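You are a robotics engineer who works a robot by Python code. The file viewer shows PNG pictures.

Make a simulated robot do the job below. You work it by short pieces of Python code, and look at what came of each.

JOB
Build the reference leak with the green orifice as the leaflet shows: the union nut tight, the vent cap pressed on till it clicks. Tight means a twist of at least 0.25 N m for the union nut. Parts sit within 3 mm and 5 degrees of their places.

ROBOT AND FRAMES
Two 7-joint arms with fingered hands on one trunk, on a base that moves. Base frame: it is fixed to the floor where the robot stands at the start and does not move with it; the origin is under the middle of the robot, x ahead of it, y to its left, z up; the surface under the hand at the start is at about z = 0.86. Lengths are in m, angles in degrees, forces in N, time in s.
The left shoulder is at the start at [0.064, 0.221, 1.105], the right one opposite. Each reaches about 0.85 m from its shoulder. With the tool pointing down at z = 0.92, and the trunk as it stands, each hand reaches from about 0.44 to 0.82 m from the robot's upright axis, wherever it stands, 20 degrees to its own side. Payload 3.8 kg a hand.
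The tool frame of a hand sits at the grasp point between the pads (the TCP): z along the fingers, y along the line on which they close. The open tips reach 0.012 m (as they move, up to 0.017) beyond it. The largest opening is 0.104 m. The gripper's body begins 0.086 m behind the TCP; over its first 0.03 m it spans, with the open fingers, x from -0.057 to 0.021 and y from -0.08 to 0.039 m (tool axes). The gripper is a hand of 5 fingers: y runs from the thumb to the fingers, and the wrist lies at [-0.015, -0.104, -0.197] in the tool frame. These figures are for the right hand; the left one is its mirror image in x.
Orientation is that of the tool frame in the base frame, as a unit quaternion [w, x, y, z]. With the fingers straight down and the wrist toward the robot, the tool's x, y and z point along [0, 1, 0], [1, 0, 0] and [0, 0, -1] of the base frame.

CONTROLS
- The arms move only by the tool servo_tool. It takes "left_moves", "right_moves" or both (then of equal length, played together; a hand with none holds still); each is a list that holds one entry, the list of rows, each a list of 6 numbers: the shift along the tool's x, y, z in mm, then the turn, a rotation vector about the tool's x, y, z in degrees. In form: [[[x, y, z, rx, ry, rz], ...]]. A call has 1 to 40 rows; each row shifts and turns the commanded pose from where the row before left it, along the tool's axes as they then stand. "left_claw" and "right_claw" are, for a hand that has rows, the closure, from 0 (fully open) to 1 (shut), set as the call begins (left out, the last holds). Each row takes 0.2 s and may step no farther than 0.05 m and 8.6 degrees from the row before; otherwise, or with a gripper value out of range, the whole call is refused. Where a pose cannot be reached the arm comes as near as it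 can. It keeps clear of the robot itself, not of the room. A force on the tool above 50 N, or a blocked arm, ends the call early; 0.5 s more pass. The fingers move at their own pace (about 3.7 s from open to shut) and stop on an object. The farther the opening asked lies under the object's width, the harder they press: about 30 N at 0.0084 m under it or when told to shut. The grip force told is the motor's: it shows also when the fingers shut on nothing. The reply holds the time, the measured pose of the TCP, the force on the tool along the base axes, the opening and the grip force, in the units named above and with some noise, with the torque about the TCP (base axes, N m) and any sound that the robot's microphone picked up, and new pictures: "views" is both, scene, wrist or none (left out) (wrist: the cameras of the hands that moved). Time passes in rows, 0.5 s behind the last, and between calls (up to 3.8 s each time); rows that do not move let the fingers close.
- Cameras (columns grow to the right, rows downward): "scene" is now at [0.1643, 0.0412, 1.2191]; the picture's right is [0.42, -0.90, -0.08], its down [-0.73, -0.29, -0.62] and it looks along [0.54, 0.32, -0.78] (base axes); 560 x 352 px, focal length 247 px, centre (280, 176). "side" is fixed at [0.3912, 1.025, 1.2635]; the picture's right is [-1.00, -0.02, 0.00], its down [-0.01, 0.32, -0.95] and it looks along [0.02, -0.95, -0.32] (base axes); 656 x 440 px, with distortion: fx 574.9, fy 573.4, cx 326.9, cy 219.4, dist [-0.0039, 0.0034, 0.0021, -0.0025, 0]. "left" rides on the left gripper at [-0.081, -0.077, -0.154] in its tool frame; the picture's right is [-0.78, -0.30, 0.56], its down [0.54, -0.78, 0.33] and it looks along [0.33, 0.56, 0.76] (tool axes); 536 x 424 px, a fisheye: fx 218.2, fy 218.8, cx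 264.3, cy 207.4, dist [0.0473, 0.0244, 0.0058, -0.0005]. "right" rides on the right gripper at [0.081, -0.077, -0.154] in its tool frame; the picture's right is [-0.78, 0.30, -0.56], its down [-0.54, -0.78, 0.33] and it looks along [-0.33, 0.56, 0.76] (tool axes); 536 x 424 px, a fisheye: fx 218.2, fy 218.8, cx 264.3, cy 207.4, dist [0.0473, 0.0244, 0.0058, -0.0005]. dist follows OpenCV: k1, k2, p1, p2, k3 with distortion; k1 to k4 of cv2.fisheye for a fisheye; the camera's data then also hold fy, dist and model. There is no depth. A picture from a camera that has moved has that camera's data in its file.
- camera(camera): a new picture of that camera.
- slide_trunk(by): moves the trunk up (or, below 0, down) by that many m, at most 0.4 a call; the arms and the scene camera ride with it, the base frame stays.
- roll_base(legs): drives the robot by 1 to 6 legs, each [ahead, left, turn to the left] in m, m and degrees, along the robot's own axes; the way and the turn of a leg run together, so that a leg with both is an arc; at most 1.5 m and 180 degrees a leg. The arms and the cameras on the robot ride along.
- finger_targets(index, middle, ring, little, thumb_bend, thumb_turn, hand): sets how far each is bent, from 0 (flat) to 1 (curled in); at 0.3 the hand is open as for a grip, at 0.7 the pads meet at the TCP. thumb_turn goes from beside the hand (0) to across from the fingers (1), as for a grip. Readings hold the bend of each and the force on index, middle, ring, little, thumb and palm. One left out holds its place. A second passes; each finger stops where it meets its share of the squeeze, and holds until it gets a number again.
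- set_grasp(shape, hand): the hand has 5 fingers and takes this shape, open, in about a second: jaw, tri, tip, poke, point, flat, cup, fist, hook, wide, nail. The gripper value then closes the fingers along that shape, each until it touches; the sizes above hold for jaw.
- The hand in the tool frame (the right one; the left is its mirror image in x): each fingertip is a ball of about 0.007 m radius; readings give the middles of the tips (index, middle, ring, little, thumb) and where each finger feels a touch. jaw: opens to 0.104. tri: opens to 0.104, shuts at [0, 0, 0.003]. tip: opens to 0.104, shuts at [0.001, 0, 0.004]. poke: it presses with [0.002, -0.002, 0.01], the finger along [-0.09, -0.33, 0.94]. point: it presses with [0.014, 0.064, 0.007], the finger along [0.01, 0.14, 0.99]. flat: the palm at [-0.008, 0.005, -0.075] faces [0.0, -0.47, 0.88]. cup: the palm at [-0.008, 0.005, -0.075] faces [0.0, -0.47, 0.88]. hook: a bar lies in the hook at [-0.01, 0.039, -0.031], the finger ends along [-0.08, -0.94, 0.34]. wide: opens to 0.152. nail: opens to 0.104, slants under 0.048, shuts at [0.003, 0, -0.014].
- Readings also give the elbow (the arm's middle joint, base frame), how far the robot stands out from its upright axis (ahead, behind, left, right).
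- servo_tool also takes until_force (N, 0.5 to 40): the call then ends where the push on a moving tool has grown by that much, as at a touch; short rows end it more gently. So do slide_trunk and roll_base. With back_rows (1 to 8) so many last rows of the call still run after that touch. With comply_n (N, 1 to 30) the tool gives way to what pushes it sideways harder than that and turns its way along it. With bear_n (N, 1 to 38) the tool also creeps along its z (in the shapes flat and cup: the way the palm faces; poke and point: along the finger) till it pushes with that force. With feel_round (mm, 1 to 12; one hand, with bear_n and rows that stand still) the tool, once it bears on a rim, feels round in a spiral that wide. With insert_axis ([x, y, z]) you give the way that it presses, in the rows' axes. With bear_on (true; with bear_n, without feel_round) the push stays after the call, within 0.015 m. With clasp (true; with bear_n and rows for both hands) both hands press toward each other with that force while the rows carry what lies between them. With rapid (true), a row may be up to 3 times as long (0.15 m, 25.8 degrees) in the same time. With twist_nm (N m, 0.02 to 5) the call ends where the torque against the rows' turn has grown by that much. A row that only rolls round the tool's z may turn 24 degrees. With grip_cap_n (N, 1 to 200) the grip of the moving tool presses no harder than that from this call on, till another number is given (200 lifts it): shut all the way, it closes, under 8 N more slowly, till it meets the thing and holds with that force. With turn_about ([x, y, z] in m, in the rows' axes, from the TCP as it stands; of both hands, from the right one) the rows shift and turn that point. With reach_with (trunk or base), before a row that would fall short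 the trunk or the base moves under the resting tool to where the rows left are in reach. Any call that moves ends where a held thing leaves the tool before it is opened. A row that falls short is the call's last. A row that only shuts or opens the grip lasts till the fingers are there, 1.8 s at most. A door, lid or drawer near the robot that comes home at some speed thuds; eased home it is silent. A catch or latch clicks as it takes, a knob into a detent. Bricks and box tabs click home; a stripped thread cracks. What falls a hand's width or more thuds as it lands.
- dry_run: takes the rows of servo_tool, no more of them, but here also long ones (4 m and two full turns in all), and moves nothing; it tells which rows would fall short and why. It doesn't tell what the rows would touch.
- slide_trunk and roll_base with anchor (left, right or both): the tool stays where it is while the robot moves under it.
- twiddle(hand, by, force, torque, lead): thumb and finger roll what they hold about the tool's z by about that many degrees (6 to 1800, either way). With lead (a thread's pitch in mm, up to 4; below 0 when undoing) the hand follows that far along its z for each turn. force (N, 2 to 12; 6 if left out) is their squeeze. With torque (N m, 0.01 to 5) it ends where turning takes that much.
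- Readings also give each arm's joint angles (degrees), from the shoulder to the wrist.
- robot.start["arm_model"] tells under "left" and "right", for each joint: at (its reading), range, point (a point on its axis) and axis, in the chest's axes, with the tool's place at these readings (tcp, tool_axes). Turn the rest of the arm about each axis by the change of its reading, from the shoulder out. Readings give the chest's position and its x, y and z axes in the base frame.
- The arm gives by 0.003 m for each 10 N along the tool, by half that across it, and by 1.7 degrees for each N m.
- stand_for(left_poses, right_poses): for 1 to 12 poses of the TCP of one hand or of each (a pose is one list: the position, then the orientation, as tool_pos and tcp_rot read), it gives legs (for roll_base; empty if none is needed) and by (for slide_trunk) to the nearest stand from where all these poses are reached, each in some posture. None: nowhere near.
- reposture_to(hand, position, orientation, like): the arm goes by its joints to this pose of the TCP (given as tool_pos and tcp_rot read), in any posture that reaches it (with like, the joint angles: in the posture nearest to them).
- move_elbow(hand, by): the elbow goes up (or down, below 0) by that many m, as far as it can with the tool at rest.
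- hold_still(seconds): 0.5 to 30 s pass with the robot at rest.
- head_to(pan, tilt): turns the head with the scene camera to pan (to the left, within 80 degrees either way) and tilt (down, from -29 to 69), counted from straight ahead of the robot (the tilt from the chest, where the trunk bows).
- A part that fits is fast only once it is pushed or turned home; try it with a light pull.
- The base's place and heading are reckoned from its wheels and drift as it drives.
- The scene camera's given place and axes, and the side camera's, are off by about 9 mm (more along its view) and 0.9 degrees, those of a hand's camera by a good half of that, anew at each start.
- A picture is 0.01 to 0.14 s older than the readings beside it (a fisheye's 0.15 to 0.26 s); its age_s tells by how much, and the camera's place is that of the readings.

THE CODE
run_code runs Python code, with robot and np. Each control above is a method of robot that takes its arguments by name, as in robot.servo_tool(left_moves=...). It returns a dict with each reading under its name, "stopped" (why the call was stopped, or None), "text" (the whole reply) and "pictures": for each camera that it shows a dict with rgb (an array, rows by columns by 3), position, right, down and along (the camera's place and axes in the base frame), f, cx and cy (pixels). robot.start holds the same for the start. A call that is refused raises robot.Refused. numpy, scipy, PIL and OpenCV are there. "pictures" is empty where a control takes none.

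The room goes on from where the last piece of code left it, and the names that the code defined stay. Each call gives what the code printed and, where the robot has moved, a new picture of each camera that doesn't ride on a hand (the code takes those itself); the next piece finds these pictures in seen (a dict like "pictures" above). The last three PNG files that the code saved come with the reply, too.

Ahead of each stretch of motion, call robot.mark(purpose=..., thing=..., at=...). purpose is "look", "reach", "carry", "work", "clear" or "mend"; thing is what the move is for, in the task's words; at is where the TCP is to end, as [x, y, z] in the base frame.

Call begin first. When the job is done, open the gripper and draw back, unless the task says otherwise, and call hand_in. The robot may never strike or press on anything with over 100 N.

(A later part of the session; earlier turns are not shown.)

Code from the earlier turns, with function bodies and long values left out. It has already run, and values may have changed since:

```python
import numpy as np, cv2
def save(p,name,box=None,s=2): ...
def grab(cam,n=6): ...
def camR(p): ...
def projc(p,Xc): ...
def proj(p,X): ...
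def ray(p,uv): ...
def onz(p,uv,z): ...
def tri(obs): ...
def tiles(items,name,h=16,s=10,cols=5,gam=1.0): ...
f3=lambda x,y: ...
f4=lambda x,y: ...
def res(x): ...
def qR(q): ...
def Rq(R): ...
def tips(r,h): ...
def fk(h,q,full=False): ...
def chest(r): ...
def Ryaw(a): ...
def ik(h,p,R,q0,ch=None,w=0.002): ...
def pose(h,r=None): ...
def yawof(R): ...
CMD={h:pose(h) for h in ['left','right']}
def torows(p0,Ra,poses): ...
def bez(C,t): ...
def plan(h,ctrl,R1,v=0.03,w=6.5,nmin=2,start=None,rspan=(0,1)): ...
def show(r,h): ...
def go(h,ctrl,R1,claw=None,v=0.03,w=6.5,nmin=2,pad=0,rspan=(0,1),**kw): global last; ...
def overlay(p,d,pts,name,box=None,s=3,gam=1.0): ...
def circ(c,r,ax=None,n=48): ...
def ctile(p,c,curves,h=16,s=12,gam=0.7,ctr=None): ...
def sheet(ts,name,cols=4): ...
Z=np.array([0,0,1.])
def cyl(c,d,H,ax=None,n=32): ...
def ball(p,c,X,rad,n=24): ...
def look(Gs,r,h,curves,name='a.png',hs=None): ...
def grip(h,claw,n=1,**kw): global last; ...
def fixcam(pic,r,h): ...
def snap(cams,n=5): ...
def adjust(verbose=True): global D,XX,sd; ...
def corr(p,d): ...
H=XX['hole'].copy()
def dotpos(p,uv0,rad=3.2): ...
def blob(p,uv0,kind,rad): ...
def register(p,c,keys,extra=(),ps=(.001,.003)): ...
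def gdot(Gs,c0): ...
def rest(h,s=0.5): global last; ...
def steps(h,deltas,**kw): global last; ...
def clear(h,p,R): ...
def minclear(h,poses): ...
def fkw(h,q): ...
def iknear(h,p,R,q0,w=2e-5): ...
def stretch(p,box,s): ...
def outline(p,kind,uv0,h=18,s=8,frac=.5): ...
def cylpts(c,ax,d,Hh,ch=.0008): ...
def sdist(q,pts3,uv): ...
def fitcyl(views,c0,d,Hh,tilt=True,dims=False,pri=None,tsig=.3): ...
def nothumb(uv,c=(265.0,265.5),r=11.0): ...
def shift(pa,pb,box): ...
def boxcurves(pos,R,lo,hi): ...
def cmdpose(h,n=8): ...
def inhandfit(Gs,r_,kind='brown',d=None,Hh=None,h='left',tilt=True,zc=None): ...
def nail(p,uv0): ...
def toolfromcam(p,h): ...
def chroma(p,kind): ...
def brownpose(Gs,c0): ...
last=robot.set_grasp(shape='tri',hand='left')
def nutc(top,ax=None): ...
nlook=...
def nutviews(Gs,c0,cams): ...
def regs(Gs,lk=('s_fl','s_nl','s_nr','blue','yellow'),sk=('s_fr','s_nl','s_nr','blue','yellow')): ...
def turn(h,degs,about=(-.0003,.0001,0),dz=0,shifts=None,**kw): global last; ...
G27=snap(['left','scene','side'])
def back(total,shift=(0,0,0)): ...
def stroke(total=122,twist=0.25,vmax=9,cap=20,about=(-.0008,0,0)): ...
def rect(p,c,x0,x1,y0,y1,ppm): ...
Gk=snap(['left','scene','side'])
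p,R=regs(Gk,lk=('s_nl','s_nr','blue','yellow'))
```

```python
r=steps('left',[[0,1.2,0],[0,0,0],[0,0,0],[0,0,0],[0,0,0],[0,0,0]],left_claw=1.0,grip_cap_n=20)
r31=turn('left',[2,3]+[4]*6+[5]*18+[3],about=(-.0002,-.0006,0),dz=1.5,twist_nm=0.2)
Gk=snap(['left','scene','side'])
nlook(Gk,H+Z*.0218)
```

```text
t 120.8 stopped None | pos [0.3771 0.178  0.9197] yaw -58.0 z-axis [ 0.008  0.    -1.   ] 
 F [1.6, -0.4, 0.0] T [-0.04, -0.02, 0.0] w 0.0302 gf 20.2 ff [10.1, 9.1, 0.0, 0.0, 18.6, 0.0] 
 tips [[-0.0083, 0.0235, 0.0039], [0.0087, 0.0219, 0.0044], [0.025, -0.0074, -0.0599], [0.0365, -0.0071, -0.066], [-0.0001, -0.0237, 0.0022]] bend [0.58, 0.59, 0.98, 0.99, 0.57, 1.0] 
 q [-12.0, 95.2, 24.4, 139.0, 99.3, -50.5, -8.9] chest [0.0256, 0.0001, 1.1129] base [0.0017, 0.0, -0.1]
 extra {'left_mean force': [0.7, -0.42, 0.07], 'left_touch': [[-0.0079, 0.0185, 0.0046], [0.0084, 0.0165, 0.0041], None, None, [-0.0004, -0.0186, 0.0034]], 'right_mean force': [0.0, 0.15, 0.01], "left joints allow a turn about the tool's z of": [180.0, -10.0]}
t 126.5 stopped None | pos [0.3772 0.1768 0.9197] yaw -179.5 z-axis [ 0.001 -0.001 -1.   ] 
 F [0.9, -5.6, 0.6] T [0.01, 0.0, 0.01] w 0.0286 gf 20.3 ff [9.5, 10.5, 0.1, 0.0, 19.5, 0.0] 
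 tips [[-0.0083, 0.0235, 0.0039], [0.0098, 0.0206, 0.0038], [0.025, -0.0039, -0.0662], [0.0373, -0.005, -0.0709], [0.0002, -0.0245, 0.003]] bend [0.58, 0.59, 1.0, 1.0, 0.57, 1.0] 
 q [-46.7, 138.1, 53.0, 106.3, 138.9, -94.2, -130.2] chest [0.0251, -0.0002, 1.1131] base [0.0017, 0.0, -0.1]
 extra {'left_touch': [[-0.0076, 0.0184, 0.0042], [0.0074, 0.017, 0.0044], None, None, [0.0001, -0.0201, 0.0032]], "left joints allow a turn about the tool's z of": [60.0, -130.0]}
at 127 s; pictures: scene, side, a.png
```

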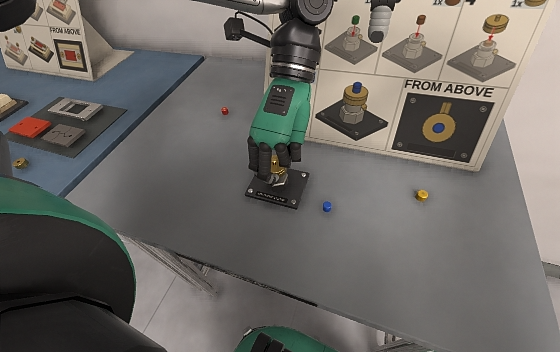

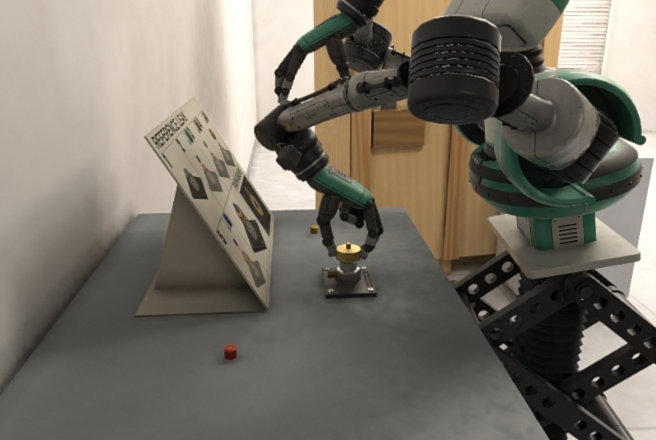

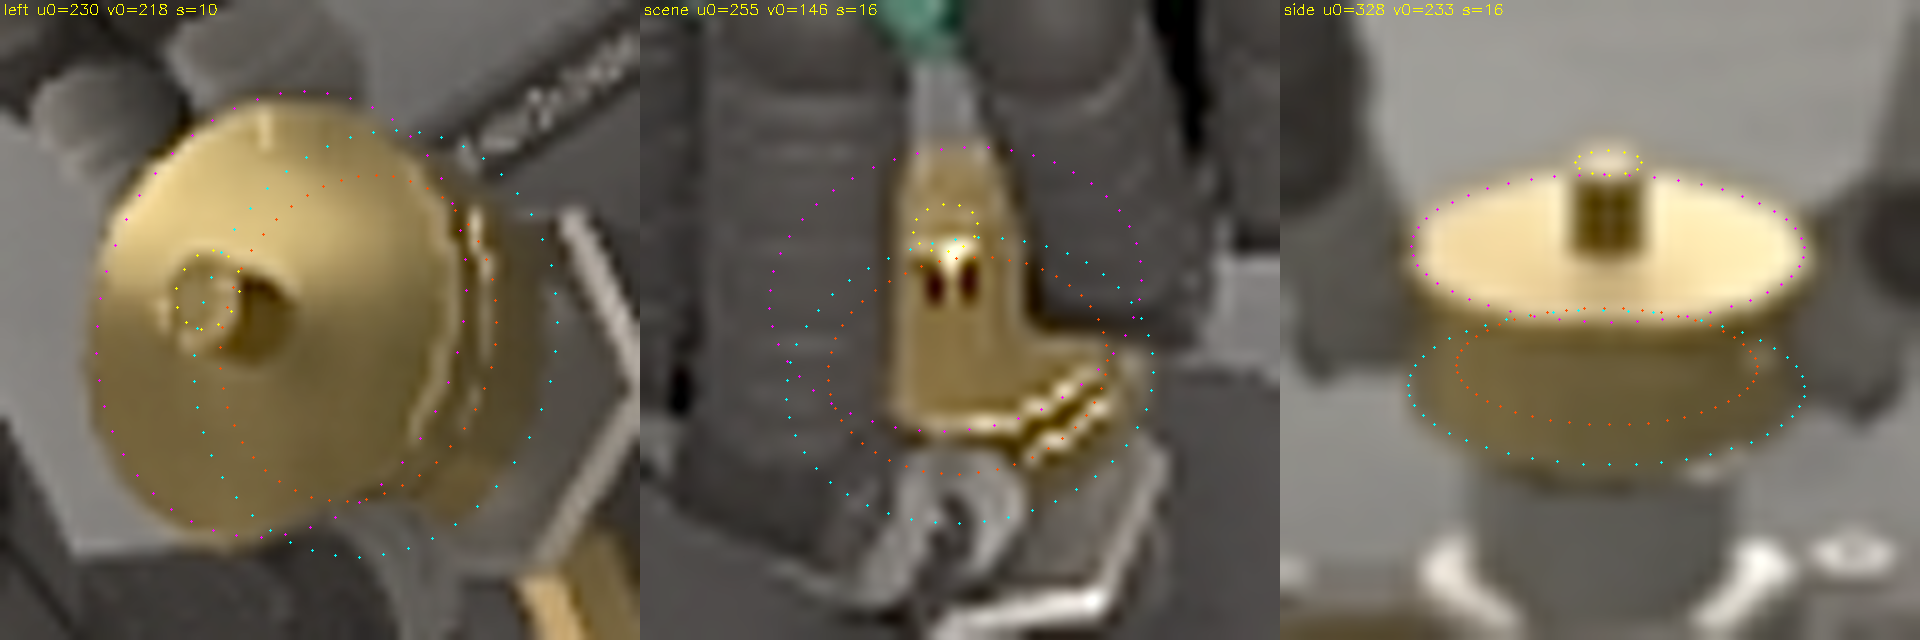

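```python
print('nut shift px',shift(G27['side'],Gk['side'],(339,238,357,254)))
AB=(-.0006,-.0004,0)
def back(total,shift=(0,0,0)):
    n=int(np.ceil(total/12))+3;u=(np.arange(n)+.5)/n;v=np.minimum(1,np.minimum(u,1-u)*n/3);degs=[0]+list(-total*v/v.sum())
    sh=[[0,0,0]]+[np.array(shift)/n]*n
    return turn('left',degs,about=AB,shifts=sh,left_claw=0.48)
for i in range(2):
    r=back(122,(0,.5,0) if i==0 else (0,0,0))
    if r['stopped']: break
    grip('left',1.0,grip_cap_n=20)
    r=turn('left',[2,4]+[5.5]*20+[4,2],about=AB,dz=1.5,twist_nm=0.2)
    Gk=snap(['left','scene','side'])
    if r['stopped']: break
    p,R=regs(Gk,lk=('s_fl','s_nl','red'),sk=('blue','yellow','red'));print(R.T@(H-p)*1000)
    print('nut shift px',shift(G27['side'],Gk['side'],(339,238,357,254)))
    if abs(r['left_wrist_torque'][2])>.12: break
nlook(Gk,H+Z*.021)
```

```text
nut shift px (array([-0.02,  1.75], dtype=float32), 0.991)
t 131.3 stopped None | pos [0.3778 0.1801 0.9198] yaw -57.5 z-axis [ 0.001 -0.002 -1.   ] 
 F [0.4, 0.5, -0.2] T [0.01, 0.03, 0.0] w 0.0538 gf 0.1 ff [0.0, 0.1, 0.0, 0.1, 0.0, 0.0] 
 tips [[-0.0083, 0.0338, 0.004], [0.0089, 0.0343, 0.0052], [0.0248, -0.0073, -0.0553], [0.037, -0.0086, -0.0619], [-0.0006, -0.035, 0.0031]] bend [0.49, 0.49, 0.95, 0.96, 0.48, 1.0] 
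 q [-12.3, 95.0, 24.9, 138.9, 99.3, -50.8, -8.6] chest [0.0254, 0.0005, 1.113] base [0.0017, 0.0, -0.1]
 extra {"left joints allow a turn about the tool's z of": [180.0, -10.0]}
t 133.0 stopped None | pos [0.3782 0.1797 0.9193] yaw -57.7 z-axis [ 0.004 -0.001 -1.   ] 
 F [2.1, -2.2, -0.6] T [-0.04, -0.02, -0.01] w 0.0293 gf 20.1 ff [11.1, 10.0, 0.1, 0.0, 18.7, 0.0] 
 tips [[-0.0091, 0.0222, 0.0037], [0.0095, 0.0225, 0.0035], [0.0245, -0.0074, -0.0596], [0.0353, -0.0081, -0.0659], [0.0005, -0.0236, 0.0036]] bend [0.58, 0.59, 0.98, 0.99, 0.57, 1.0] 
 q [-12.5, 95.2, 24.9, 138.8, 99.4, -50.6, -8.8] chest [0.0258, 0.0003, 1.113] base [0.0017, 0.0, -0.1]
 extra {'left_mean force': [0.89, -0.96, 0.11], 'left_touch': [[-0.0091, 0.0187, 0.004], [0.0069, 0.0177, 0.004], None, None, [-0.0006, -0.019, 0.0035]], 'right_mean force': [0.05, -0.01, -0.08], "left joints allow a turn about the tool's z of": [180.0, -10.0]}
t 138.2 stopped None | pos [0.3755 0.1759 0.9192] yaw -179.8 z-axis [ 0.001 -0.001 -1.   ] 
 F [-0.6, -5.9, -1.1] T [-0.04, 0.04, 0.03] w 0.0272 gf 20.1 ff [10.3, 11.4, 0.0, 0.1, 20.3, 0.0] 
 tips [[-0.0076, 0.0222, 0.0035], [0.0095, 0.0201, 0.0045], [0.0263, -0.004, -0.0648], [0.0369, -0.0054, -0.0715], [0.0002, -0.0249, 0.0028]] bend [0.58, 0.59, 1.0, 1.0, 0.57, 1.0] 
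 q [-46.7, 138.3, 53.0, 106.2, 138.9, -94.2, -130.4] chest [0.0241, -0.0, 1.1127] base [0.0017, 0.0, -0.1]
 extra {'left_touch': [[-0.0085, 0.0187, 0.0043], [0.0074, 0.0165, 0.0045], None, None, [-0.0001, -0.0202, 0.0023]], "left joints allow a turn about the tool's z of": [60.0, -130.0]}
reg left [ 1.6 -0.6  0.4] [-0.06 -0.   -0.44] {'s_fl': [0.3, -0.2], 's_nl': [-0.3, 0.3]}
reg scene [ 0.1 -0.1 -0. ] [0.02 0.02 0.01] {'blue': [0.0, 0.0], 'red': [0.1, -0.1]}
tool by camera [0.3756 0.1774 0.918 ] [-0.     0.003 -1.   ]
[-1.08953852 -2.10830629  7.09961209]
nut shift px (array([-0.03,  2.16], dtype=float32), 0.988)
t 143.5 stopped None | pos [0.3786 0.1805 0.9206] yaw -57.8 z-axis [ 0.004 -0.001 -1.   ] 
 F [0.5, 0.0, -0.7] T [-0.05, 0.01, -0.04] w 0.0542 gf 0.0 ff [0.1, 0.0, 0.0, 0.1, 0.1, 0.0] 
 tips [[-0.0095, 0.0341, 0.0039], [0.009, 0.0336, 0.0036], [0.0255, -0.0064, -0.0556], [0.0367, -0.0083, -0.0627], [-0.0001, -0.0359, 0.0029]] bend [0.49, 0.49, 0.95, 0.96, 0.49, 1.0] 
 q [-11.7, 94.6, 24.4, 138.9, 99.6, -51.1, -9.3] chest [0.0253, -0.0002, 1.1116] base [0.0017, 0.0, -0.1]
 extra {"left joints allow a turn about the tool's z of": [180.0, -10.0]}
t 145.2 stopped None | pos [0.379  0.1801 0.9203] yaw -58.0 z-axis [ 0.004  0.001 -1.   ] 
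 F [2.1, -1.7, 0.0] T [-0.04, -0.04, -0.02] w 0.0308 gf 20.1 ff [11.0, 9.4, 0.1, 0.1, 18.3, 0.0] 
 tips [[-0.0093, 0.024, 0.004], [0.0089, 0.0219, 0.0046], [0.0248, -0.007, -0.0598], [0.036, -0.0069, -0.0656], [0.0003, -0.0231, 0.0033]] bend [0.57, 0.59, 0.98, 0.99, 0.58, 1.0] 
 q [-11.8, 94.8, 24.4, 138.8, 99.7, -51.0, -9.4] chest [0.0256, -0.0004, 1.1116] base [0.0017, 0.0, -0.1]
 extra {'left_mean force': [0.87, -0.89, -0.01], 'left_touch': [[-0.0076, 0.0209, 0.004], [0.0075, 0.0184, 0.0042], None, None, [-0.0006, -0.018, 0.0026]], 'right_mean force': [0.0, -0.21, 0.3], "left joints allow a turn about the tool's z of": [180.0, -10.0]}
t 150.4 stopped None | pos [0.3768 0.1761 0.9205] yaw -179.7 z-axis [-0.003  0.003 -1.   ] 
 F [0.7, -4.7, -0.4] T [0.04, 0.03, 0.01] w 0.0296 gf 20.3 ff [9.5, 9.8, 0.0, 0.0, 19.5, 0.0] 
 tips [[-0.0084, 0.0223, 0.0041], [0.0096, 0.0209, 0.0044], [0.0256, -0.0042, -0.0663], [0.0368, -0.0053, -0.0717], [0.0005, -0.024, 0.0038]] bend [0.58, 0.59, 1.0, 1.0, 0.57, 1.0] 
 q [-46.7, 138.5, 52.9, 106.0, 139.1, -94.4, -130.4] chest [0.0241, -0.0012, 1.1128] base [0.0017, 0.0, -0.1]
 extra {'left_touch': [[-0.0088, 0.0178, 0.0043], [0.008, 0.0164, 0.0039], None, None, [-0.0004, -0.0203, 0.0029]], "left joints allow a turn about the tool's z of": [60.0, -130.0]}
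reg left [ 1.8 -0.7  0.9] [-0.06  0.   -0.42] {'s_fl': [0.2, -0.4], 's_nl': [-0.2, 0.4]}
reg scene [ 0. -0. -0.] [0.01 0.01 0.02] {'blue': [-0.0, 0.1], 'red': [0.1, -0.1]}
tool by camera [0.3766 0.1776 0.9188] [-0.005  0.007 -1.   ]
[-0.83895457 -1.17957208  7.91752645]
nut shift px (array([-0.04,  2.53], dtype=float32), 0.988)
at 150 s; pictures: scene, side, a.png
```

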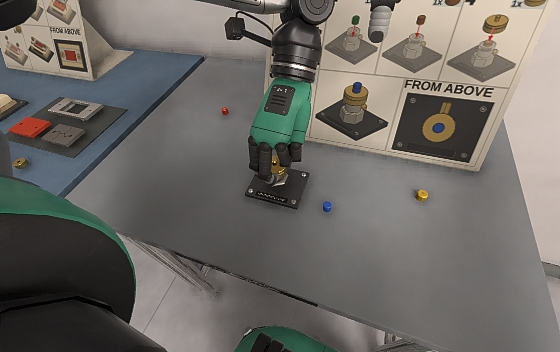

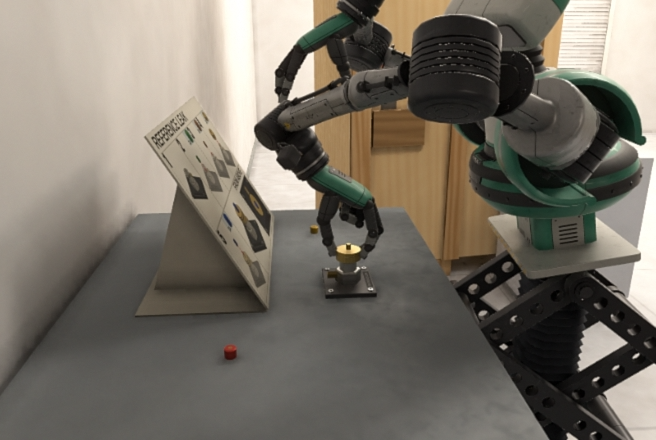

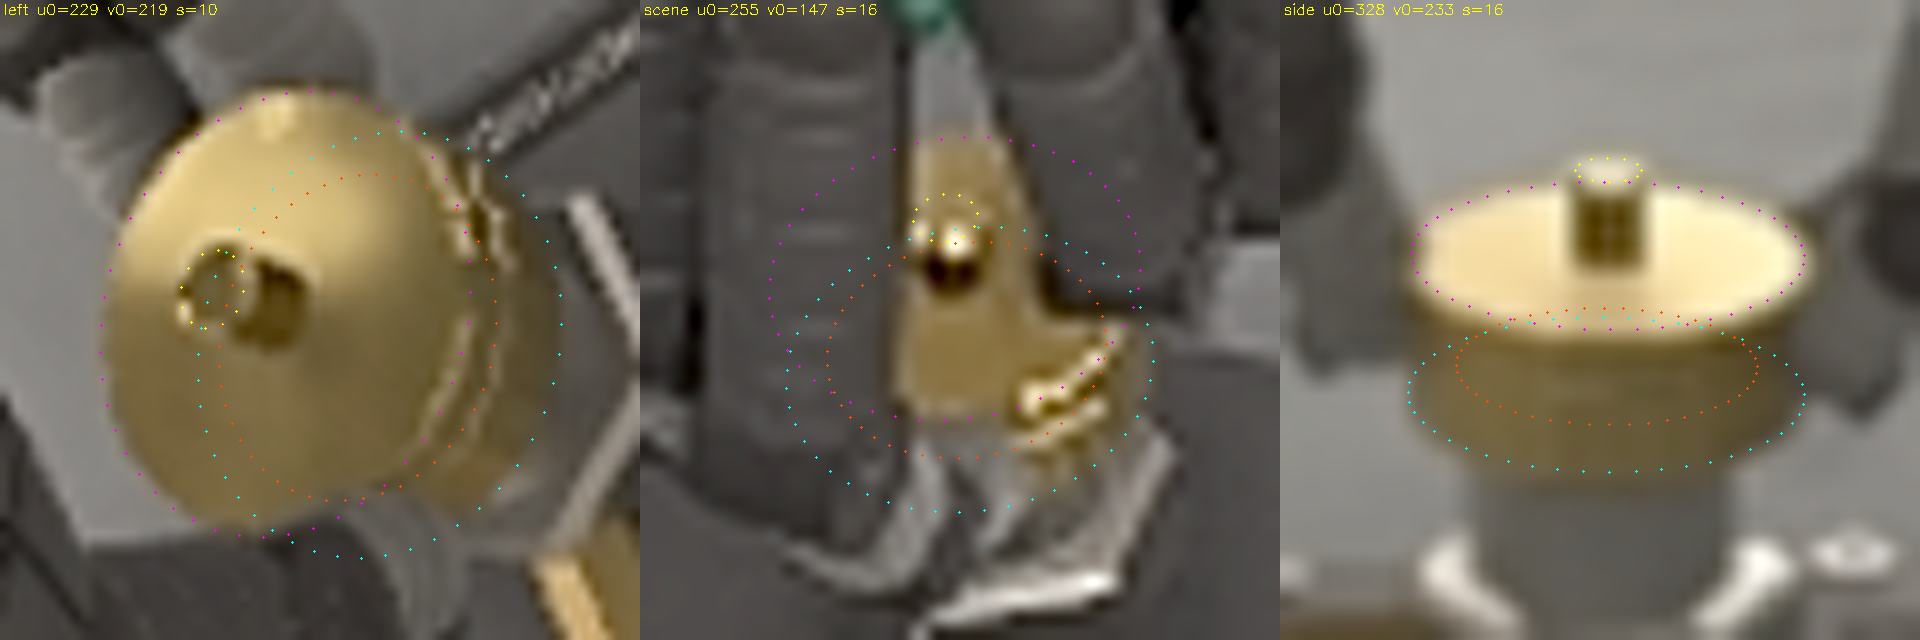

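```python
def cycle(shift_=(0,0,0)):
    global Gk
    r=back(122,shift_)
    if r['stopped']: return False
    grip('left',1.0,grip_cap_n=20)
    degs=[2,4]+[5.5]*20+[4,2]
    r=turn('left',degs,about=AB,dz=1.5,twist_nm=0.2)
    Gk=snap(['left','scene','side'])
    if r['stopped']: return False
    p,R=regs(Gk,lk=('s_fl','s_nl','red'),sk=('blue','yellow','red'));print(R.T@(H-p)*1000)
    print('nut shift px',shift(G27['side'],Gk['side'],(339,238,357,256)))
    return abs(r['left_wrist_torque'][2])<.12
cycle((0,-.4,-.5)) and cycle()
nlook(Gk,H+Z*.020)
```

```text
t 155.2 stopped None | pos [0.379  0.179  0.9216] yaw -57.5 z-axis [-0.002  0.001 -1.   ] 
 F [0.3, -0.4, 0.0] T [0.0, 0.01, 0.02] w 0.0538 gf 0.0 ff [0.1, 0.1, 0.0, 0.1, 0.0, 0.0] 
 tips [[-0.0093, 0.0341, 0.0039], [0.0096, 0.0334, 0.0039], [0.025, -0.0066, -0.0563], [0.036, -0.0088, -0.0619], [-0.0003, -0.0352, 0.0031]] bend [0.49, 0.5, 0.95, 0.96, 0.49, 1.0] 
 q [-11.7, 95.4, 24.4, 138.7, 99.7, -50.7, -8.6] chest [0.0243, -0.0012, 1.1137] base [0.0017, 0.0, -0.1]
 extra {"left joints allow a turn about the tool's z of": [180.0, -10.0]}
t 156.9 stopped None | pos [0.3793 0.1788 0.9216] yaw -57.6 z-axis [-0.001  0.002 -1.   ] 
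 F [0.7, -1.6, 0.7] T [-0.03, -0.06, -0.02] w 0.0308 gf 18.4 ff [9.4, 8.0, 0.1, 0.1, 15.5, 0.1] 
 tips [[-0.0078, 0.0229, 0.0035], [0.0091, 0.0212, 0.0037], [0.025, -0.0054, -0.0606], [0.0368, -0.0067, -0.0661], [0.0001, -0.024, 0.0032]] bend [0.57, 0.59, 0.98, 0.99, 0.58, 1.0] 
 q [-11.7, 95.5, 24.4, 138.7, 99.8, -50.6, -8.9] chest [0.0244, -0.0013, 1.1137] base [0.0017, 0.0, -0.1]
 extra {'left_mean force': [0.42, -0.69, 0.04], 'left_touch': [[-0.0082, 0.0193, 0.0036], [0.0065, 0.0184, 0.0045], None, None, [-0.0009, -0.0189, 0.0034]], 'right_mean force': [-0.03, 0.05, -0.07], "left joints allow a turn about the tool's z of": [180.0, -10.0]}
t 160.5 stopped stopped in row 12 (left hand): the torque grew by the amount asked; the commanded pose is now the measured one | pos [0.3792 0.1779 0.9204] yaw -111.2 z-axis [ 0.004 -0.011 -1.   ] 
 F [1.8, -1.6, 1.2] T [-0.01, 0.01, 0.15] w 0.0294 gf 19.6 ff [11.4, 9.4, 0.0, 0.0, 19.2, 0.1] 
 tips [[-0.0078, 0.0229, 0.0035], [0.0105, 0.0208, 0.0036], [0.0253, -0.005, -0.0654], [0.0369, -0.0046, -0.0698], [0.0008, -0.024, 0.0029]] bend [0.57, 0.6, 1.0, 1.0, 0.57, 1.0] 
 q [-33.5, 116.1, 40.5, 118.5, 141.4, -63.9, -80.5] chest [0.0246, -0.0013, 1.1137] base [0.0017, 0.0, -0.1]
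 extra {'left_touch': [[-0.0089, 0.0192, 0.0037], [0.0086, 0.0167, 0.0046], None, None, [0.0002, -0.0188, 0.0033]], "left joints allow a turn about the tool's z of": [130.0, -60.0], 'stopped in row 12 (left hand)': 'the torque grew by the amount asked; the commanded pose is now the measured one'}
at 160 s; pictures: scene, side, a.png
```

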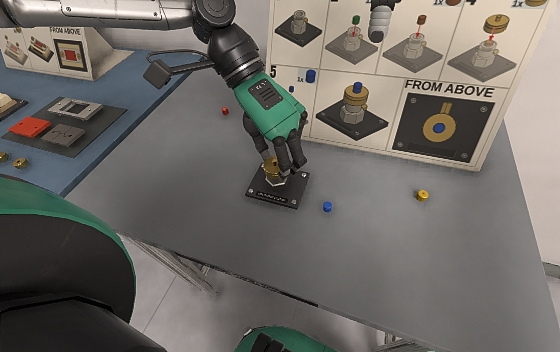

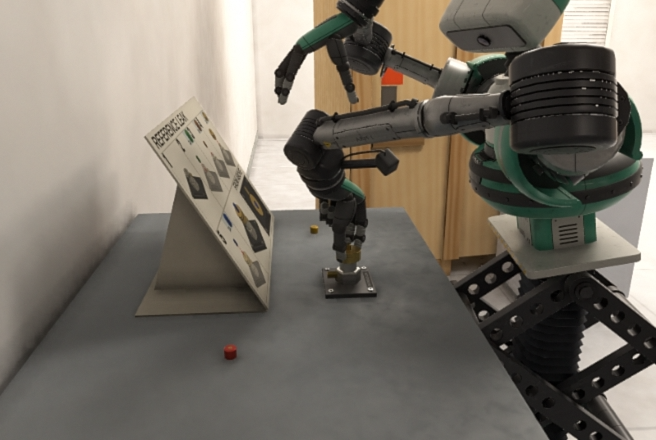

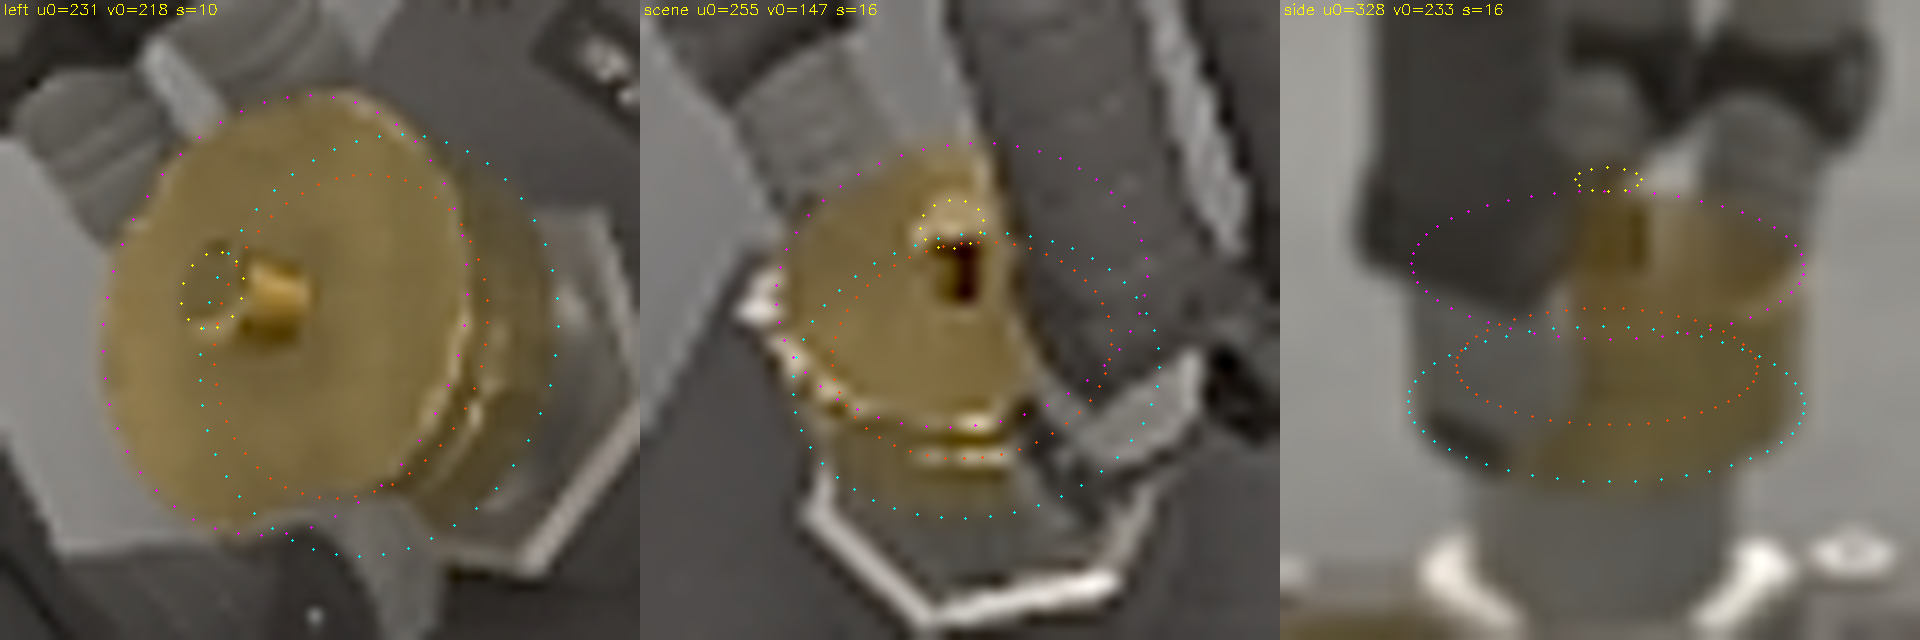

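```python
print(last['text'][-200:] if 'sound' in last['text'] else 'no sound')
r=turn('left',[1]*5+[0,0],about=AB,twist_nm=0.24,left_claw=1.0,grip_cap_n=24)
```

```text
no sound
t 162.1 stopped None | pos [0.3783 0.1763 0.9209] yaw -116.1 z-axis [ 0.005 -0.013 -1.   ] 
 F [3.3, -4.2, -0.3] T [-0.02, 0.0, 0.16] w 0.0289 gf 23.8 ff [14.0, 11.4, 0.0, 0.1, 21.7, 0.0] 
 tips [[-0.0078, 0.0229, 0.0035], [0.0098, 0.0198, 0.0035], [0.0253, -0.005, -0.0654], [0.0369, -0.0046, -0.0698], [0.0008, -0.024, 0.0029]] bend [0.58, 0.6, 1.0, 1.0, 0.57, 1.0] 
 q [-35.2, 117.9, 41.9, 116.9, 142.7, -66.4, -85.0] chest [0.0251, 0.0002, 1.113] base [0.0017, 0.0, -0.1]
 extra {'left_mean force': [3.2, -4.06, -0.17], 'left_touch': [[-0.0075, 0.0191, 0.0038], [0.0068, 0.0164, 0.0039], None, None, [-0.0006, -0.0193, 0.0032]], 'right_mean force': [-0.86, 0.37, 0.46], "left joints allow a turn about the tool's z of": [130.0, -70.0]}
at 162 s; pictures: scene, side
```

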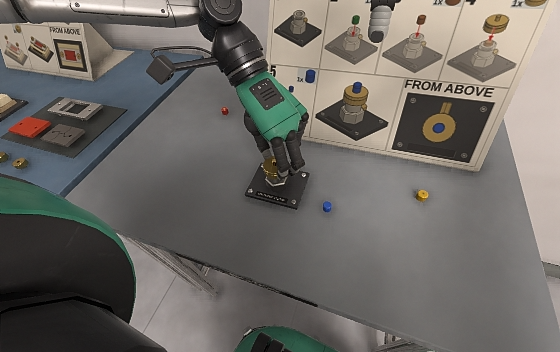

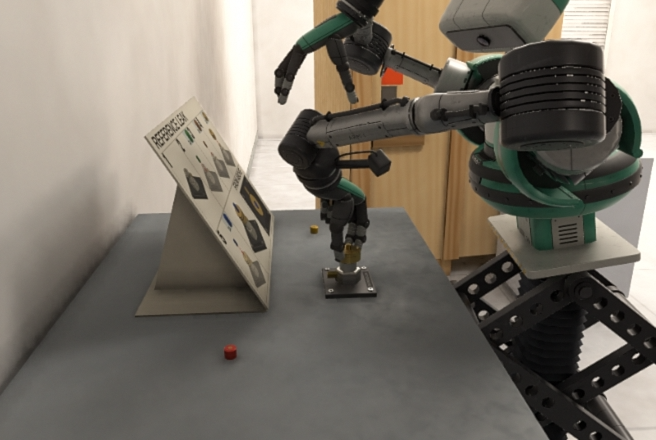

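```python
Ga=snap(['left'])
degs=[1.5]+[2.5]*9+[1,0]
r=turn('left',degs,about=AB,shifts=[[.15,-.2,0]]*2+[[0,0,0]]*(len(degs)-2),dz=1.5,twist_nm=0.2)
Gb=snap(['left'])
sheet([stretch(g_['left'],(230,218,294,282),10) for g_ in (Gk,Ga,Gb)],'a.png',3)
```

```text
t 166.6 stopped stopped in row 11 (left hand): the torque grew by the amount asked; the commanded pose is now the measured one | pos [0.3788 0.176  0.9203] yaw -138.6 z-axis [ 0.001 -0.012 -1.   ] 
 F [-0.7, -0.4, 1.0] T [-0.04, 0.05, 0.33] w 0.0297 gf 23.9 ff [12.4, 15.2, 0.0, 0.0, 24.0, 0.0] 
 tips [[-0.0078, 0.0229, 0.0035], [0.0104, 0.0213, 0.0027], [0.0253, -0.005, -0.0654], [0.0369, -0.0046, -0.0698], [-0.0011, -0.0236, 0.0031]] bend [0.58, 0.6, 1.0, 1.0, 0.57, 1.0] 
 q [-41.4, 126.2, 47.1, 110.4, 145.2, -77.8, -102.9] chest [0.0246, -0.0011, 1.1125] base [0.0016, 0.0, -0.1]
 extra {'left_touch': [[-0.0083, 0.0188, 0.0047], [0.0065, 0.0177, 0.0055], None, None, [0.0004, -0.0184, 0.004]], "left joints allow a turn about the tool's z of": [100.0, -90.0], 'stopped in row 11 (left hand)': 'the torque grew by the amount asked; the commanded pose is now the measured one'}
at 167 s; pictures: scene, side, a.png
```

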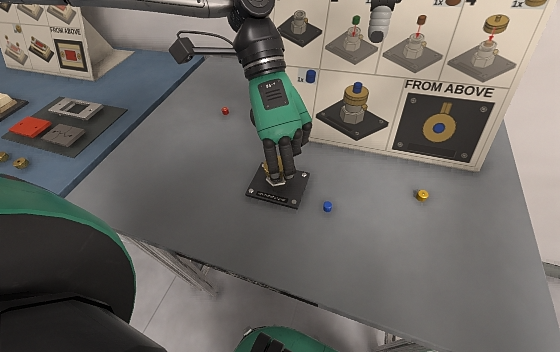

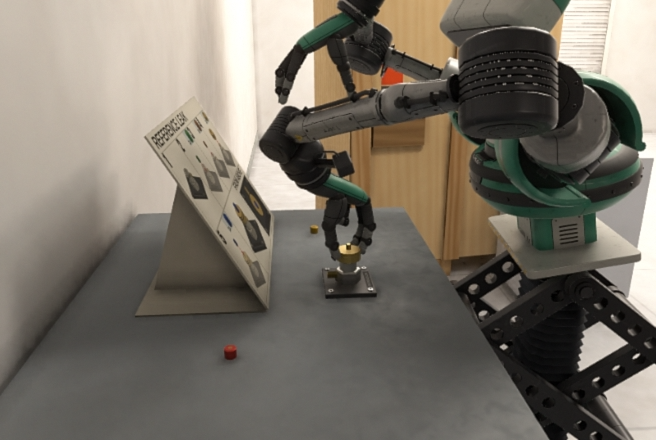

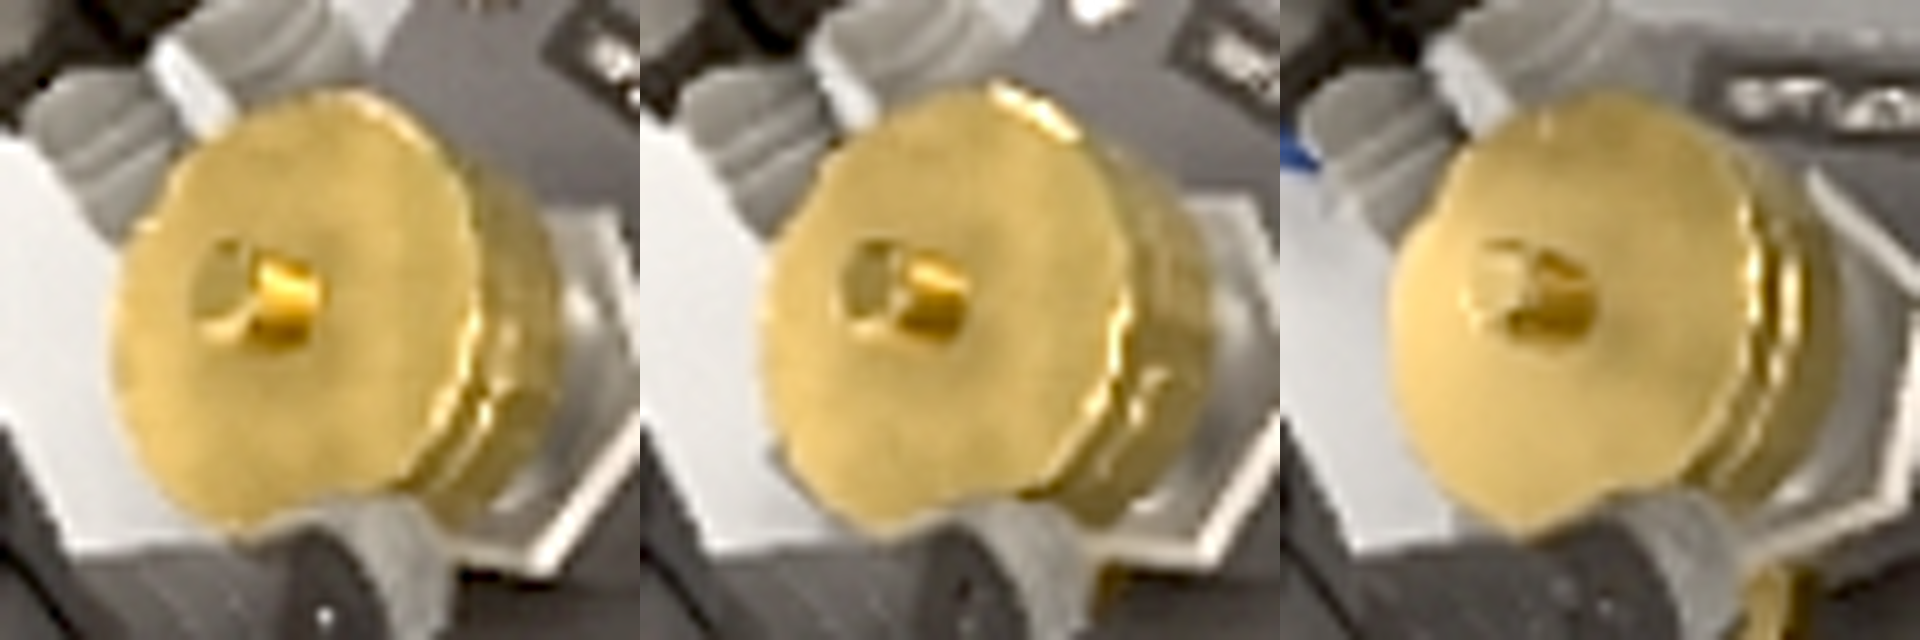

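```python
r=turn('left',[1,1.5,1.5,0,0],about=AB,twist_nm=0.14)
print([k for k in r if 'sound' in k or 'hear' in k])
```

```text
t 168.0 stopped None | pos [0.3779 0.1682 0.9245] yaw -143.1 z-axis [ 0.001 -0.016 -1.   ] 
 F [-1.5, -18.4, 2.4] T [-0.09, -0.02, 0.05] w 0.0159 gf 23.9 ff [12.0, 7.5, 0.0, 0.1, 17.2, 0.1] 
 tips [[-0.01, 0.0191, 0.0045], [0.0095, 0.0121, 0.0019], [0.0253, -0.005, -0.0654], [0.0369, -0.0046, -0.0698], [0.0125, -0.0008, -0.0045]] bend [0.6, 0.68, 1.0, 1.0, 0.66, 1.0] 
 q [-42.4, 128.1, 48.3, 109.6, 145.7, -79.5, -106.0] chest [0.0237, -0.0036, 1.1121] base [0.0017, -0.0001, -0.1]
 extra {'left_mean force': [-1.28, -16.94, 1.93], 'left_touch': [[-0.0093, 0.0146, 0.004], [0.0062, 0.0097, 0.0053], None, None, [0.012, -0.0035, 0.0035]], 'right_mean force': [0.13, -0.22, 0.22], "left joints allow a turn about the tool's z of": [100.0, -100.0]}
[]
at 168 s; pictures: scene, side
```

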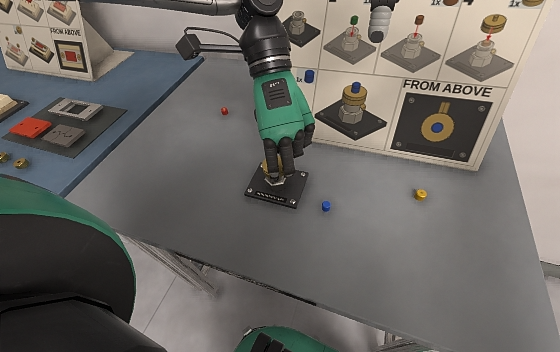

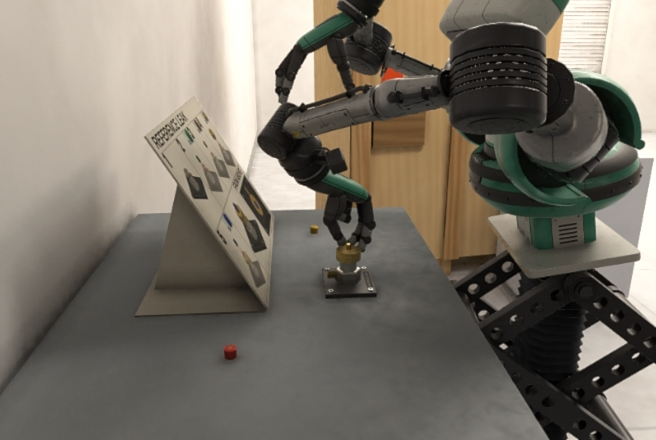

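```python
Gc=snap(['left','scene','side'])
p,R=regs(Gc,lk=('s_fl','s_nl','red'),sk=('blue','yellow','red','s_nl','s_nr'));print(R.T@(H+Z*.02-p)*1000)
nlook(Gc,H+Z*.020)
print(last['text']);print(cmdpose('left'))
```

```text
reg left [2.  1.4 0.4] [-0.08  0.11  0.04] {'s_fl': [-0.0, -0.1], 's_nl': [0.1, 0.1]}
reg scene [ 0.1 -0.1  0. ] [0.03 0.02 0.01] {'blue': [0.0, 0.2], 'red': [0.1, -0.1], 's_nl': [0.1, 0.0], 's_nr': [-0.1, -0.5]}
tool by camera [0.3788 0.1699 0.9224] [ 0.002 -0.014 -1.   ]
[-7.47338211 -4.24511544 -8.67857302]
time_s: 168.0
left_tool_pos: [0.3779, 0.1682, 0.9245]
left_tcp_rot: [0.007, 0.895, -0.447, 0.004]
left_force: [-1.5, -18.4, 2.4]
left_mean force: [-1.28, -16.94, 1.93]
left_wrist_torque: [-0.09, -0.02, 0.05]
left_gripper_width: 0.0159
left_finger_force: 23.9
left_shape: tri
left_bend: [0.6, 0.68, 1.0, 1.0, 0.66, 1.0]
left_finger forces: [12.0, 7.5, 0.0, 0.1, 17.2, 0.1]
left_fingertips: [[-0.01, 0.0191, 0.0045], [0.0095, 0.0121, 0.0019], [0.0253, -0.005, -0.0654], [0.0369, -0.0046, -0.0698], [0.0125, -0.0008, -0.0045]]
left_touch: [[-0.0093, 0.0146, 0.004], [0.0062, 0.0097, 0.0053], -, -, [0.012, -0.0035, 0.0035]]
left_joint angles: [-42.4, 128.1, 48.3, 109.6, 145.7, -79.5, -106.0]
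left_elbow: [0.232, 0.4364, 1.209]
right_tool_pos: [0.427, 0.0536, 1.1456]
right_tcp_rot: [0.0, 0.707, 0.707, 0.001]
right_force: [1.1, -0.1, 0.3]
right_mean force: [0.13, -0.22, 0.22]
right_wrist_torque: [-0.01, 0.04, -0.01]
right_gripper_width: 0.1038
right_finger_force: 0.1
right_shape: jaw
right_bend: [0.3, 0.3, 0.3, 0.3, 0.3, 0.97]
right_finger forces: [0.1, 0.0, 0.0, 0.1, 0.1, 0.1]
right_fingertips: [[0.0065, 0.0583, 0.0028], [-0.0105, 0.0588, 0.0039], [-0.0277, 0.0583, -0.0004], [-0.0429, 0.0572, -0.0189], [-0.0003, -0.0588, 0.0023]]
right_joint angles: [120.4, 13.1, -67.5, 101.6, -103.9, 110.8, -97.4]
right_elbow: [0.3329, -0.2644, 1.2103]
left joints allow a turn about the tool's z of: [100.0, -100.0]
trunk travel left (down, up): [-0.187, 0.269]
robot x, y, heading: [0.0017, -0.0001, -0.1]
stands out: [0.532, 0.318, 0.513, 0.326]
chest position: [0.0237, -0.0036, 1.1121]
chest axes: [[0.982, 0.0002, -0.1887], [0.0003, 1.0, 0.0029], [0.1887, -0.0029, 0.982]]
head pan, tilt: [25.4, 41.7]
[0.37918371 0.17683747 0.92102668]
at 168 s; pictures: scene, side, a.png
```

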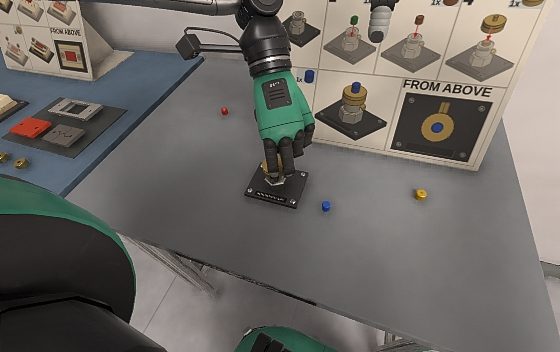

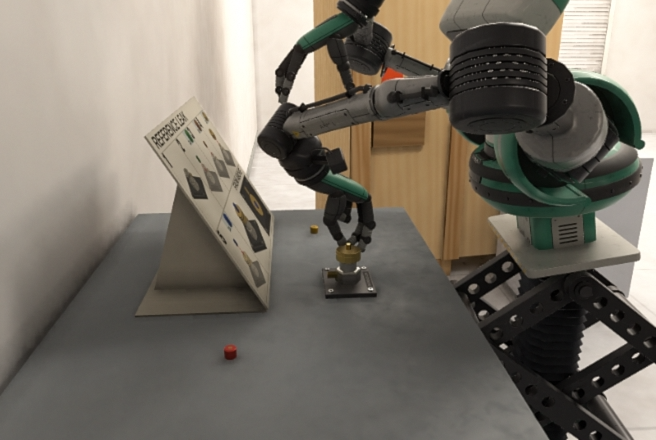

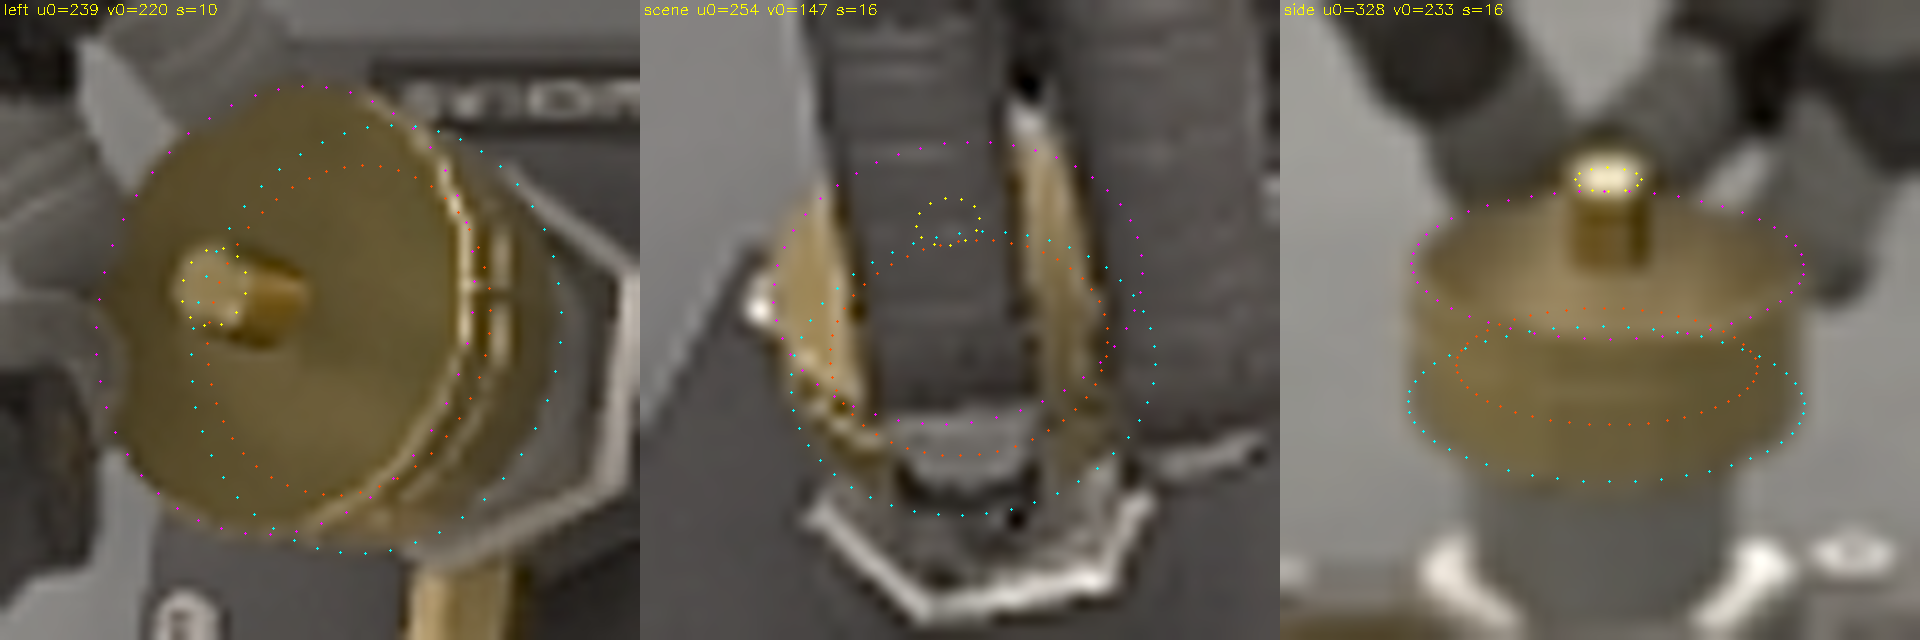

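```python
robot.mark(purpose='mend',thing='union nut',at=[0.377,0.178,0.917])
CMD['left']=(np.array([.3792,.1768,.9210]),CMD['left'][1])
r=steps('left',[[0,-.5,1.5],[0,-.5,3.5],[0,0,4],[0,.5,3],[0,.5,1],[0,0,0],[0,0,0],[0,0,0]],left_claw=0.48)
Gd=snap(['left','scene','side'])
p,R=regs(Gd,lk=('s_fl','s_nl','red'),sk=('blue','yellow','red','s_nl','s_nr'));print(R.T@(H+Z*.005-p)*1000,cmdpose('left'))
nlook(Gd,H+Z*.020)
```

```text
t 169.6 stopped None | pos [0.379  0.1771 0.9339] yaw -143.0 z-axis [-0.001 -0.011 -1.   ] 
 F [0.4, -0.8, 0.5] T [-0.01, 0.02, 0.01] w 0.055 gf 0.0 ff [0.0, 0.1, 0.0, 0.0, 0.0, 0.1] 
 tips [[-0.0093, 0.0341, 0.0038], [0.0092, 0.0339, 0.004], [0.0257, -0.0063, -0.0555], [0.0353, -0.0088, -0.0625], [-0.0005, -0.0358, 0.003]] bend [0.49, 0.49, 0.95, 0.96, 0.49, 1.0] 
 q [-41.0, 127.5, 48.6, 109.3, 146.0, -81.5, -105.3] chest [0.0243, -0.0002, 1.1124] base [0.0017, 0.0, -0.1]
 extra {'left_mean force': [-0.16, -0.16, 0.1], 'right_mean force': [-0.07, -0.06, -0.3], "left joints allow a turn about the tool's z of": [100.0, -100.0]}
reg left [ 0.8 -0.1  0.1] [ 0.01  0.06 -0.02] {'s_fl': [0.0, -0.0], 's_nl': [0.0, 0.0]}
reg scene [ 0.1 -0.  -0. ] [0.02 0.02 0.02] {'blue': [0.0, 0.1], 'red': [0.1, -0.1], 's_nl': [0.1, -0.0], 's_nr': [-0.1, 0.0]}
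tool by camera [0.3786 0.1779 0.9333] [-0.001 -0.01  -1.   ]
[-1.22068654  0.19495233 17.38108163] [0.37889872 0.17684605 0.93399668]
at 170 s; pictures: scene, side, a.png
```

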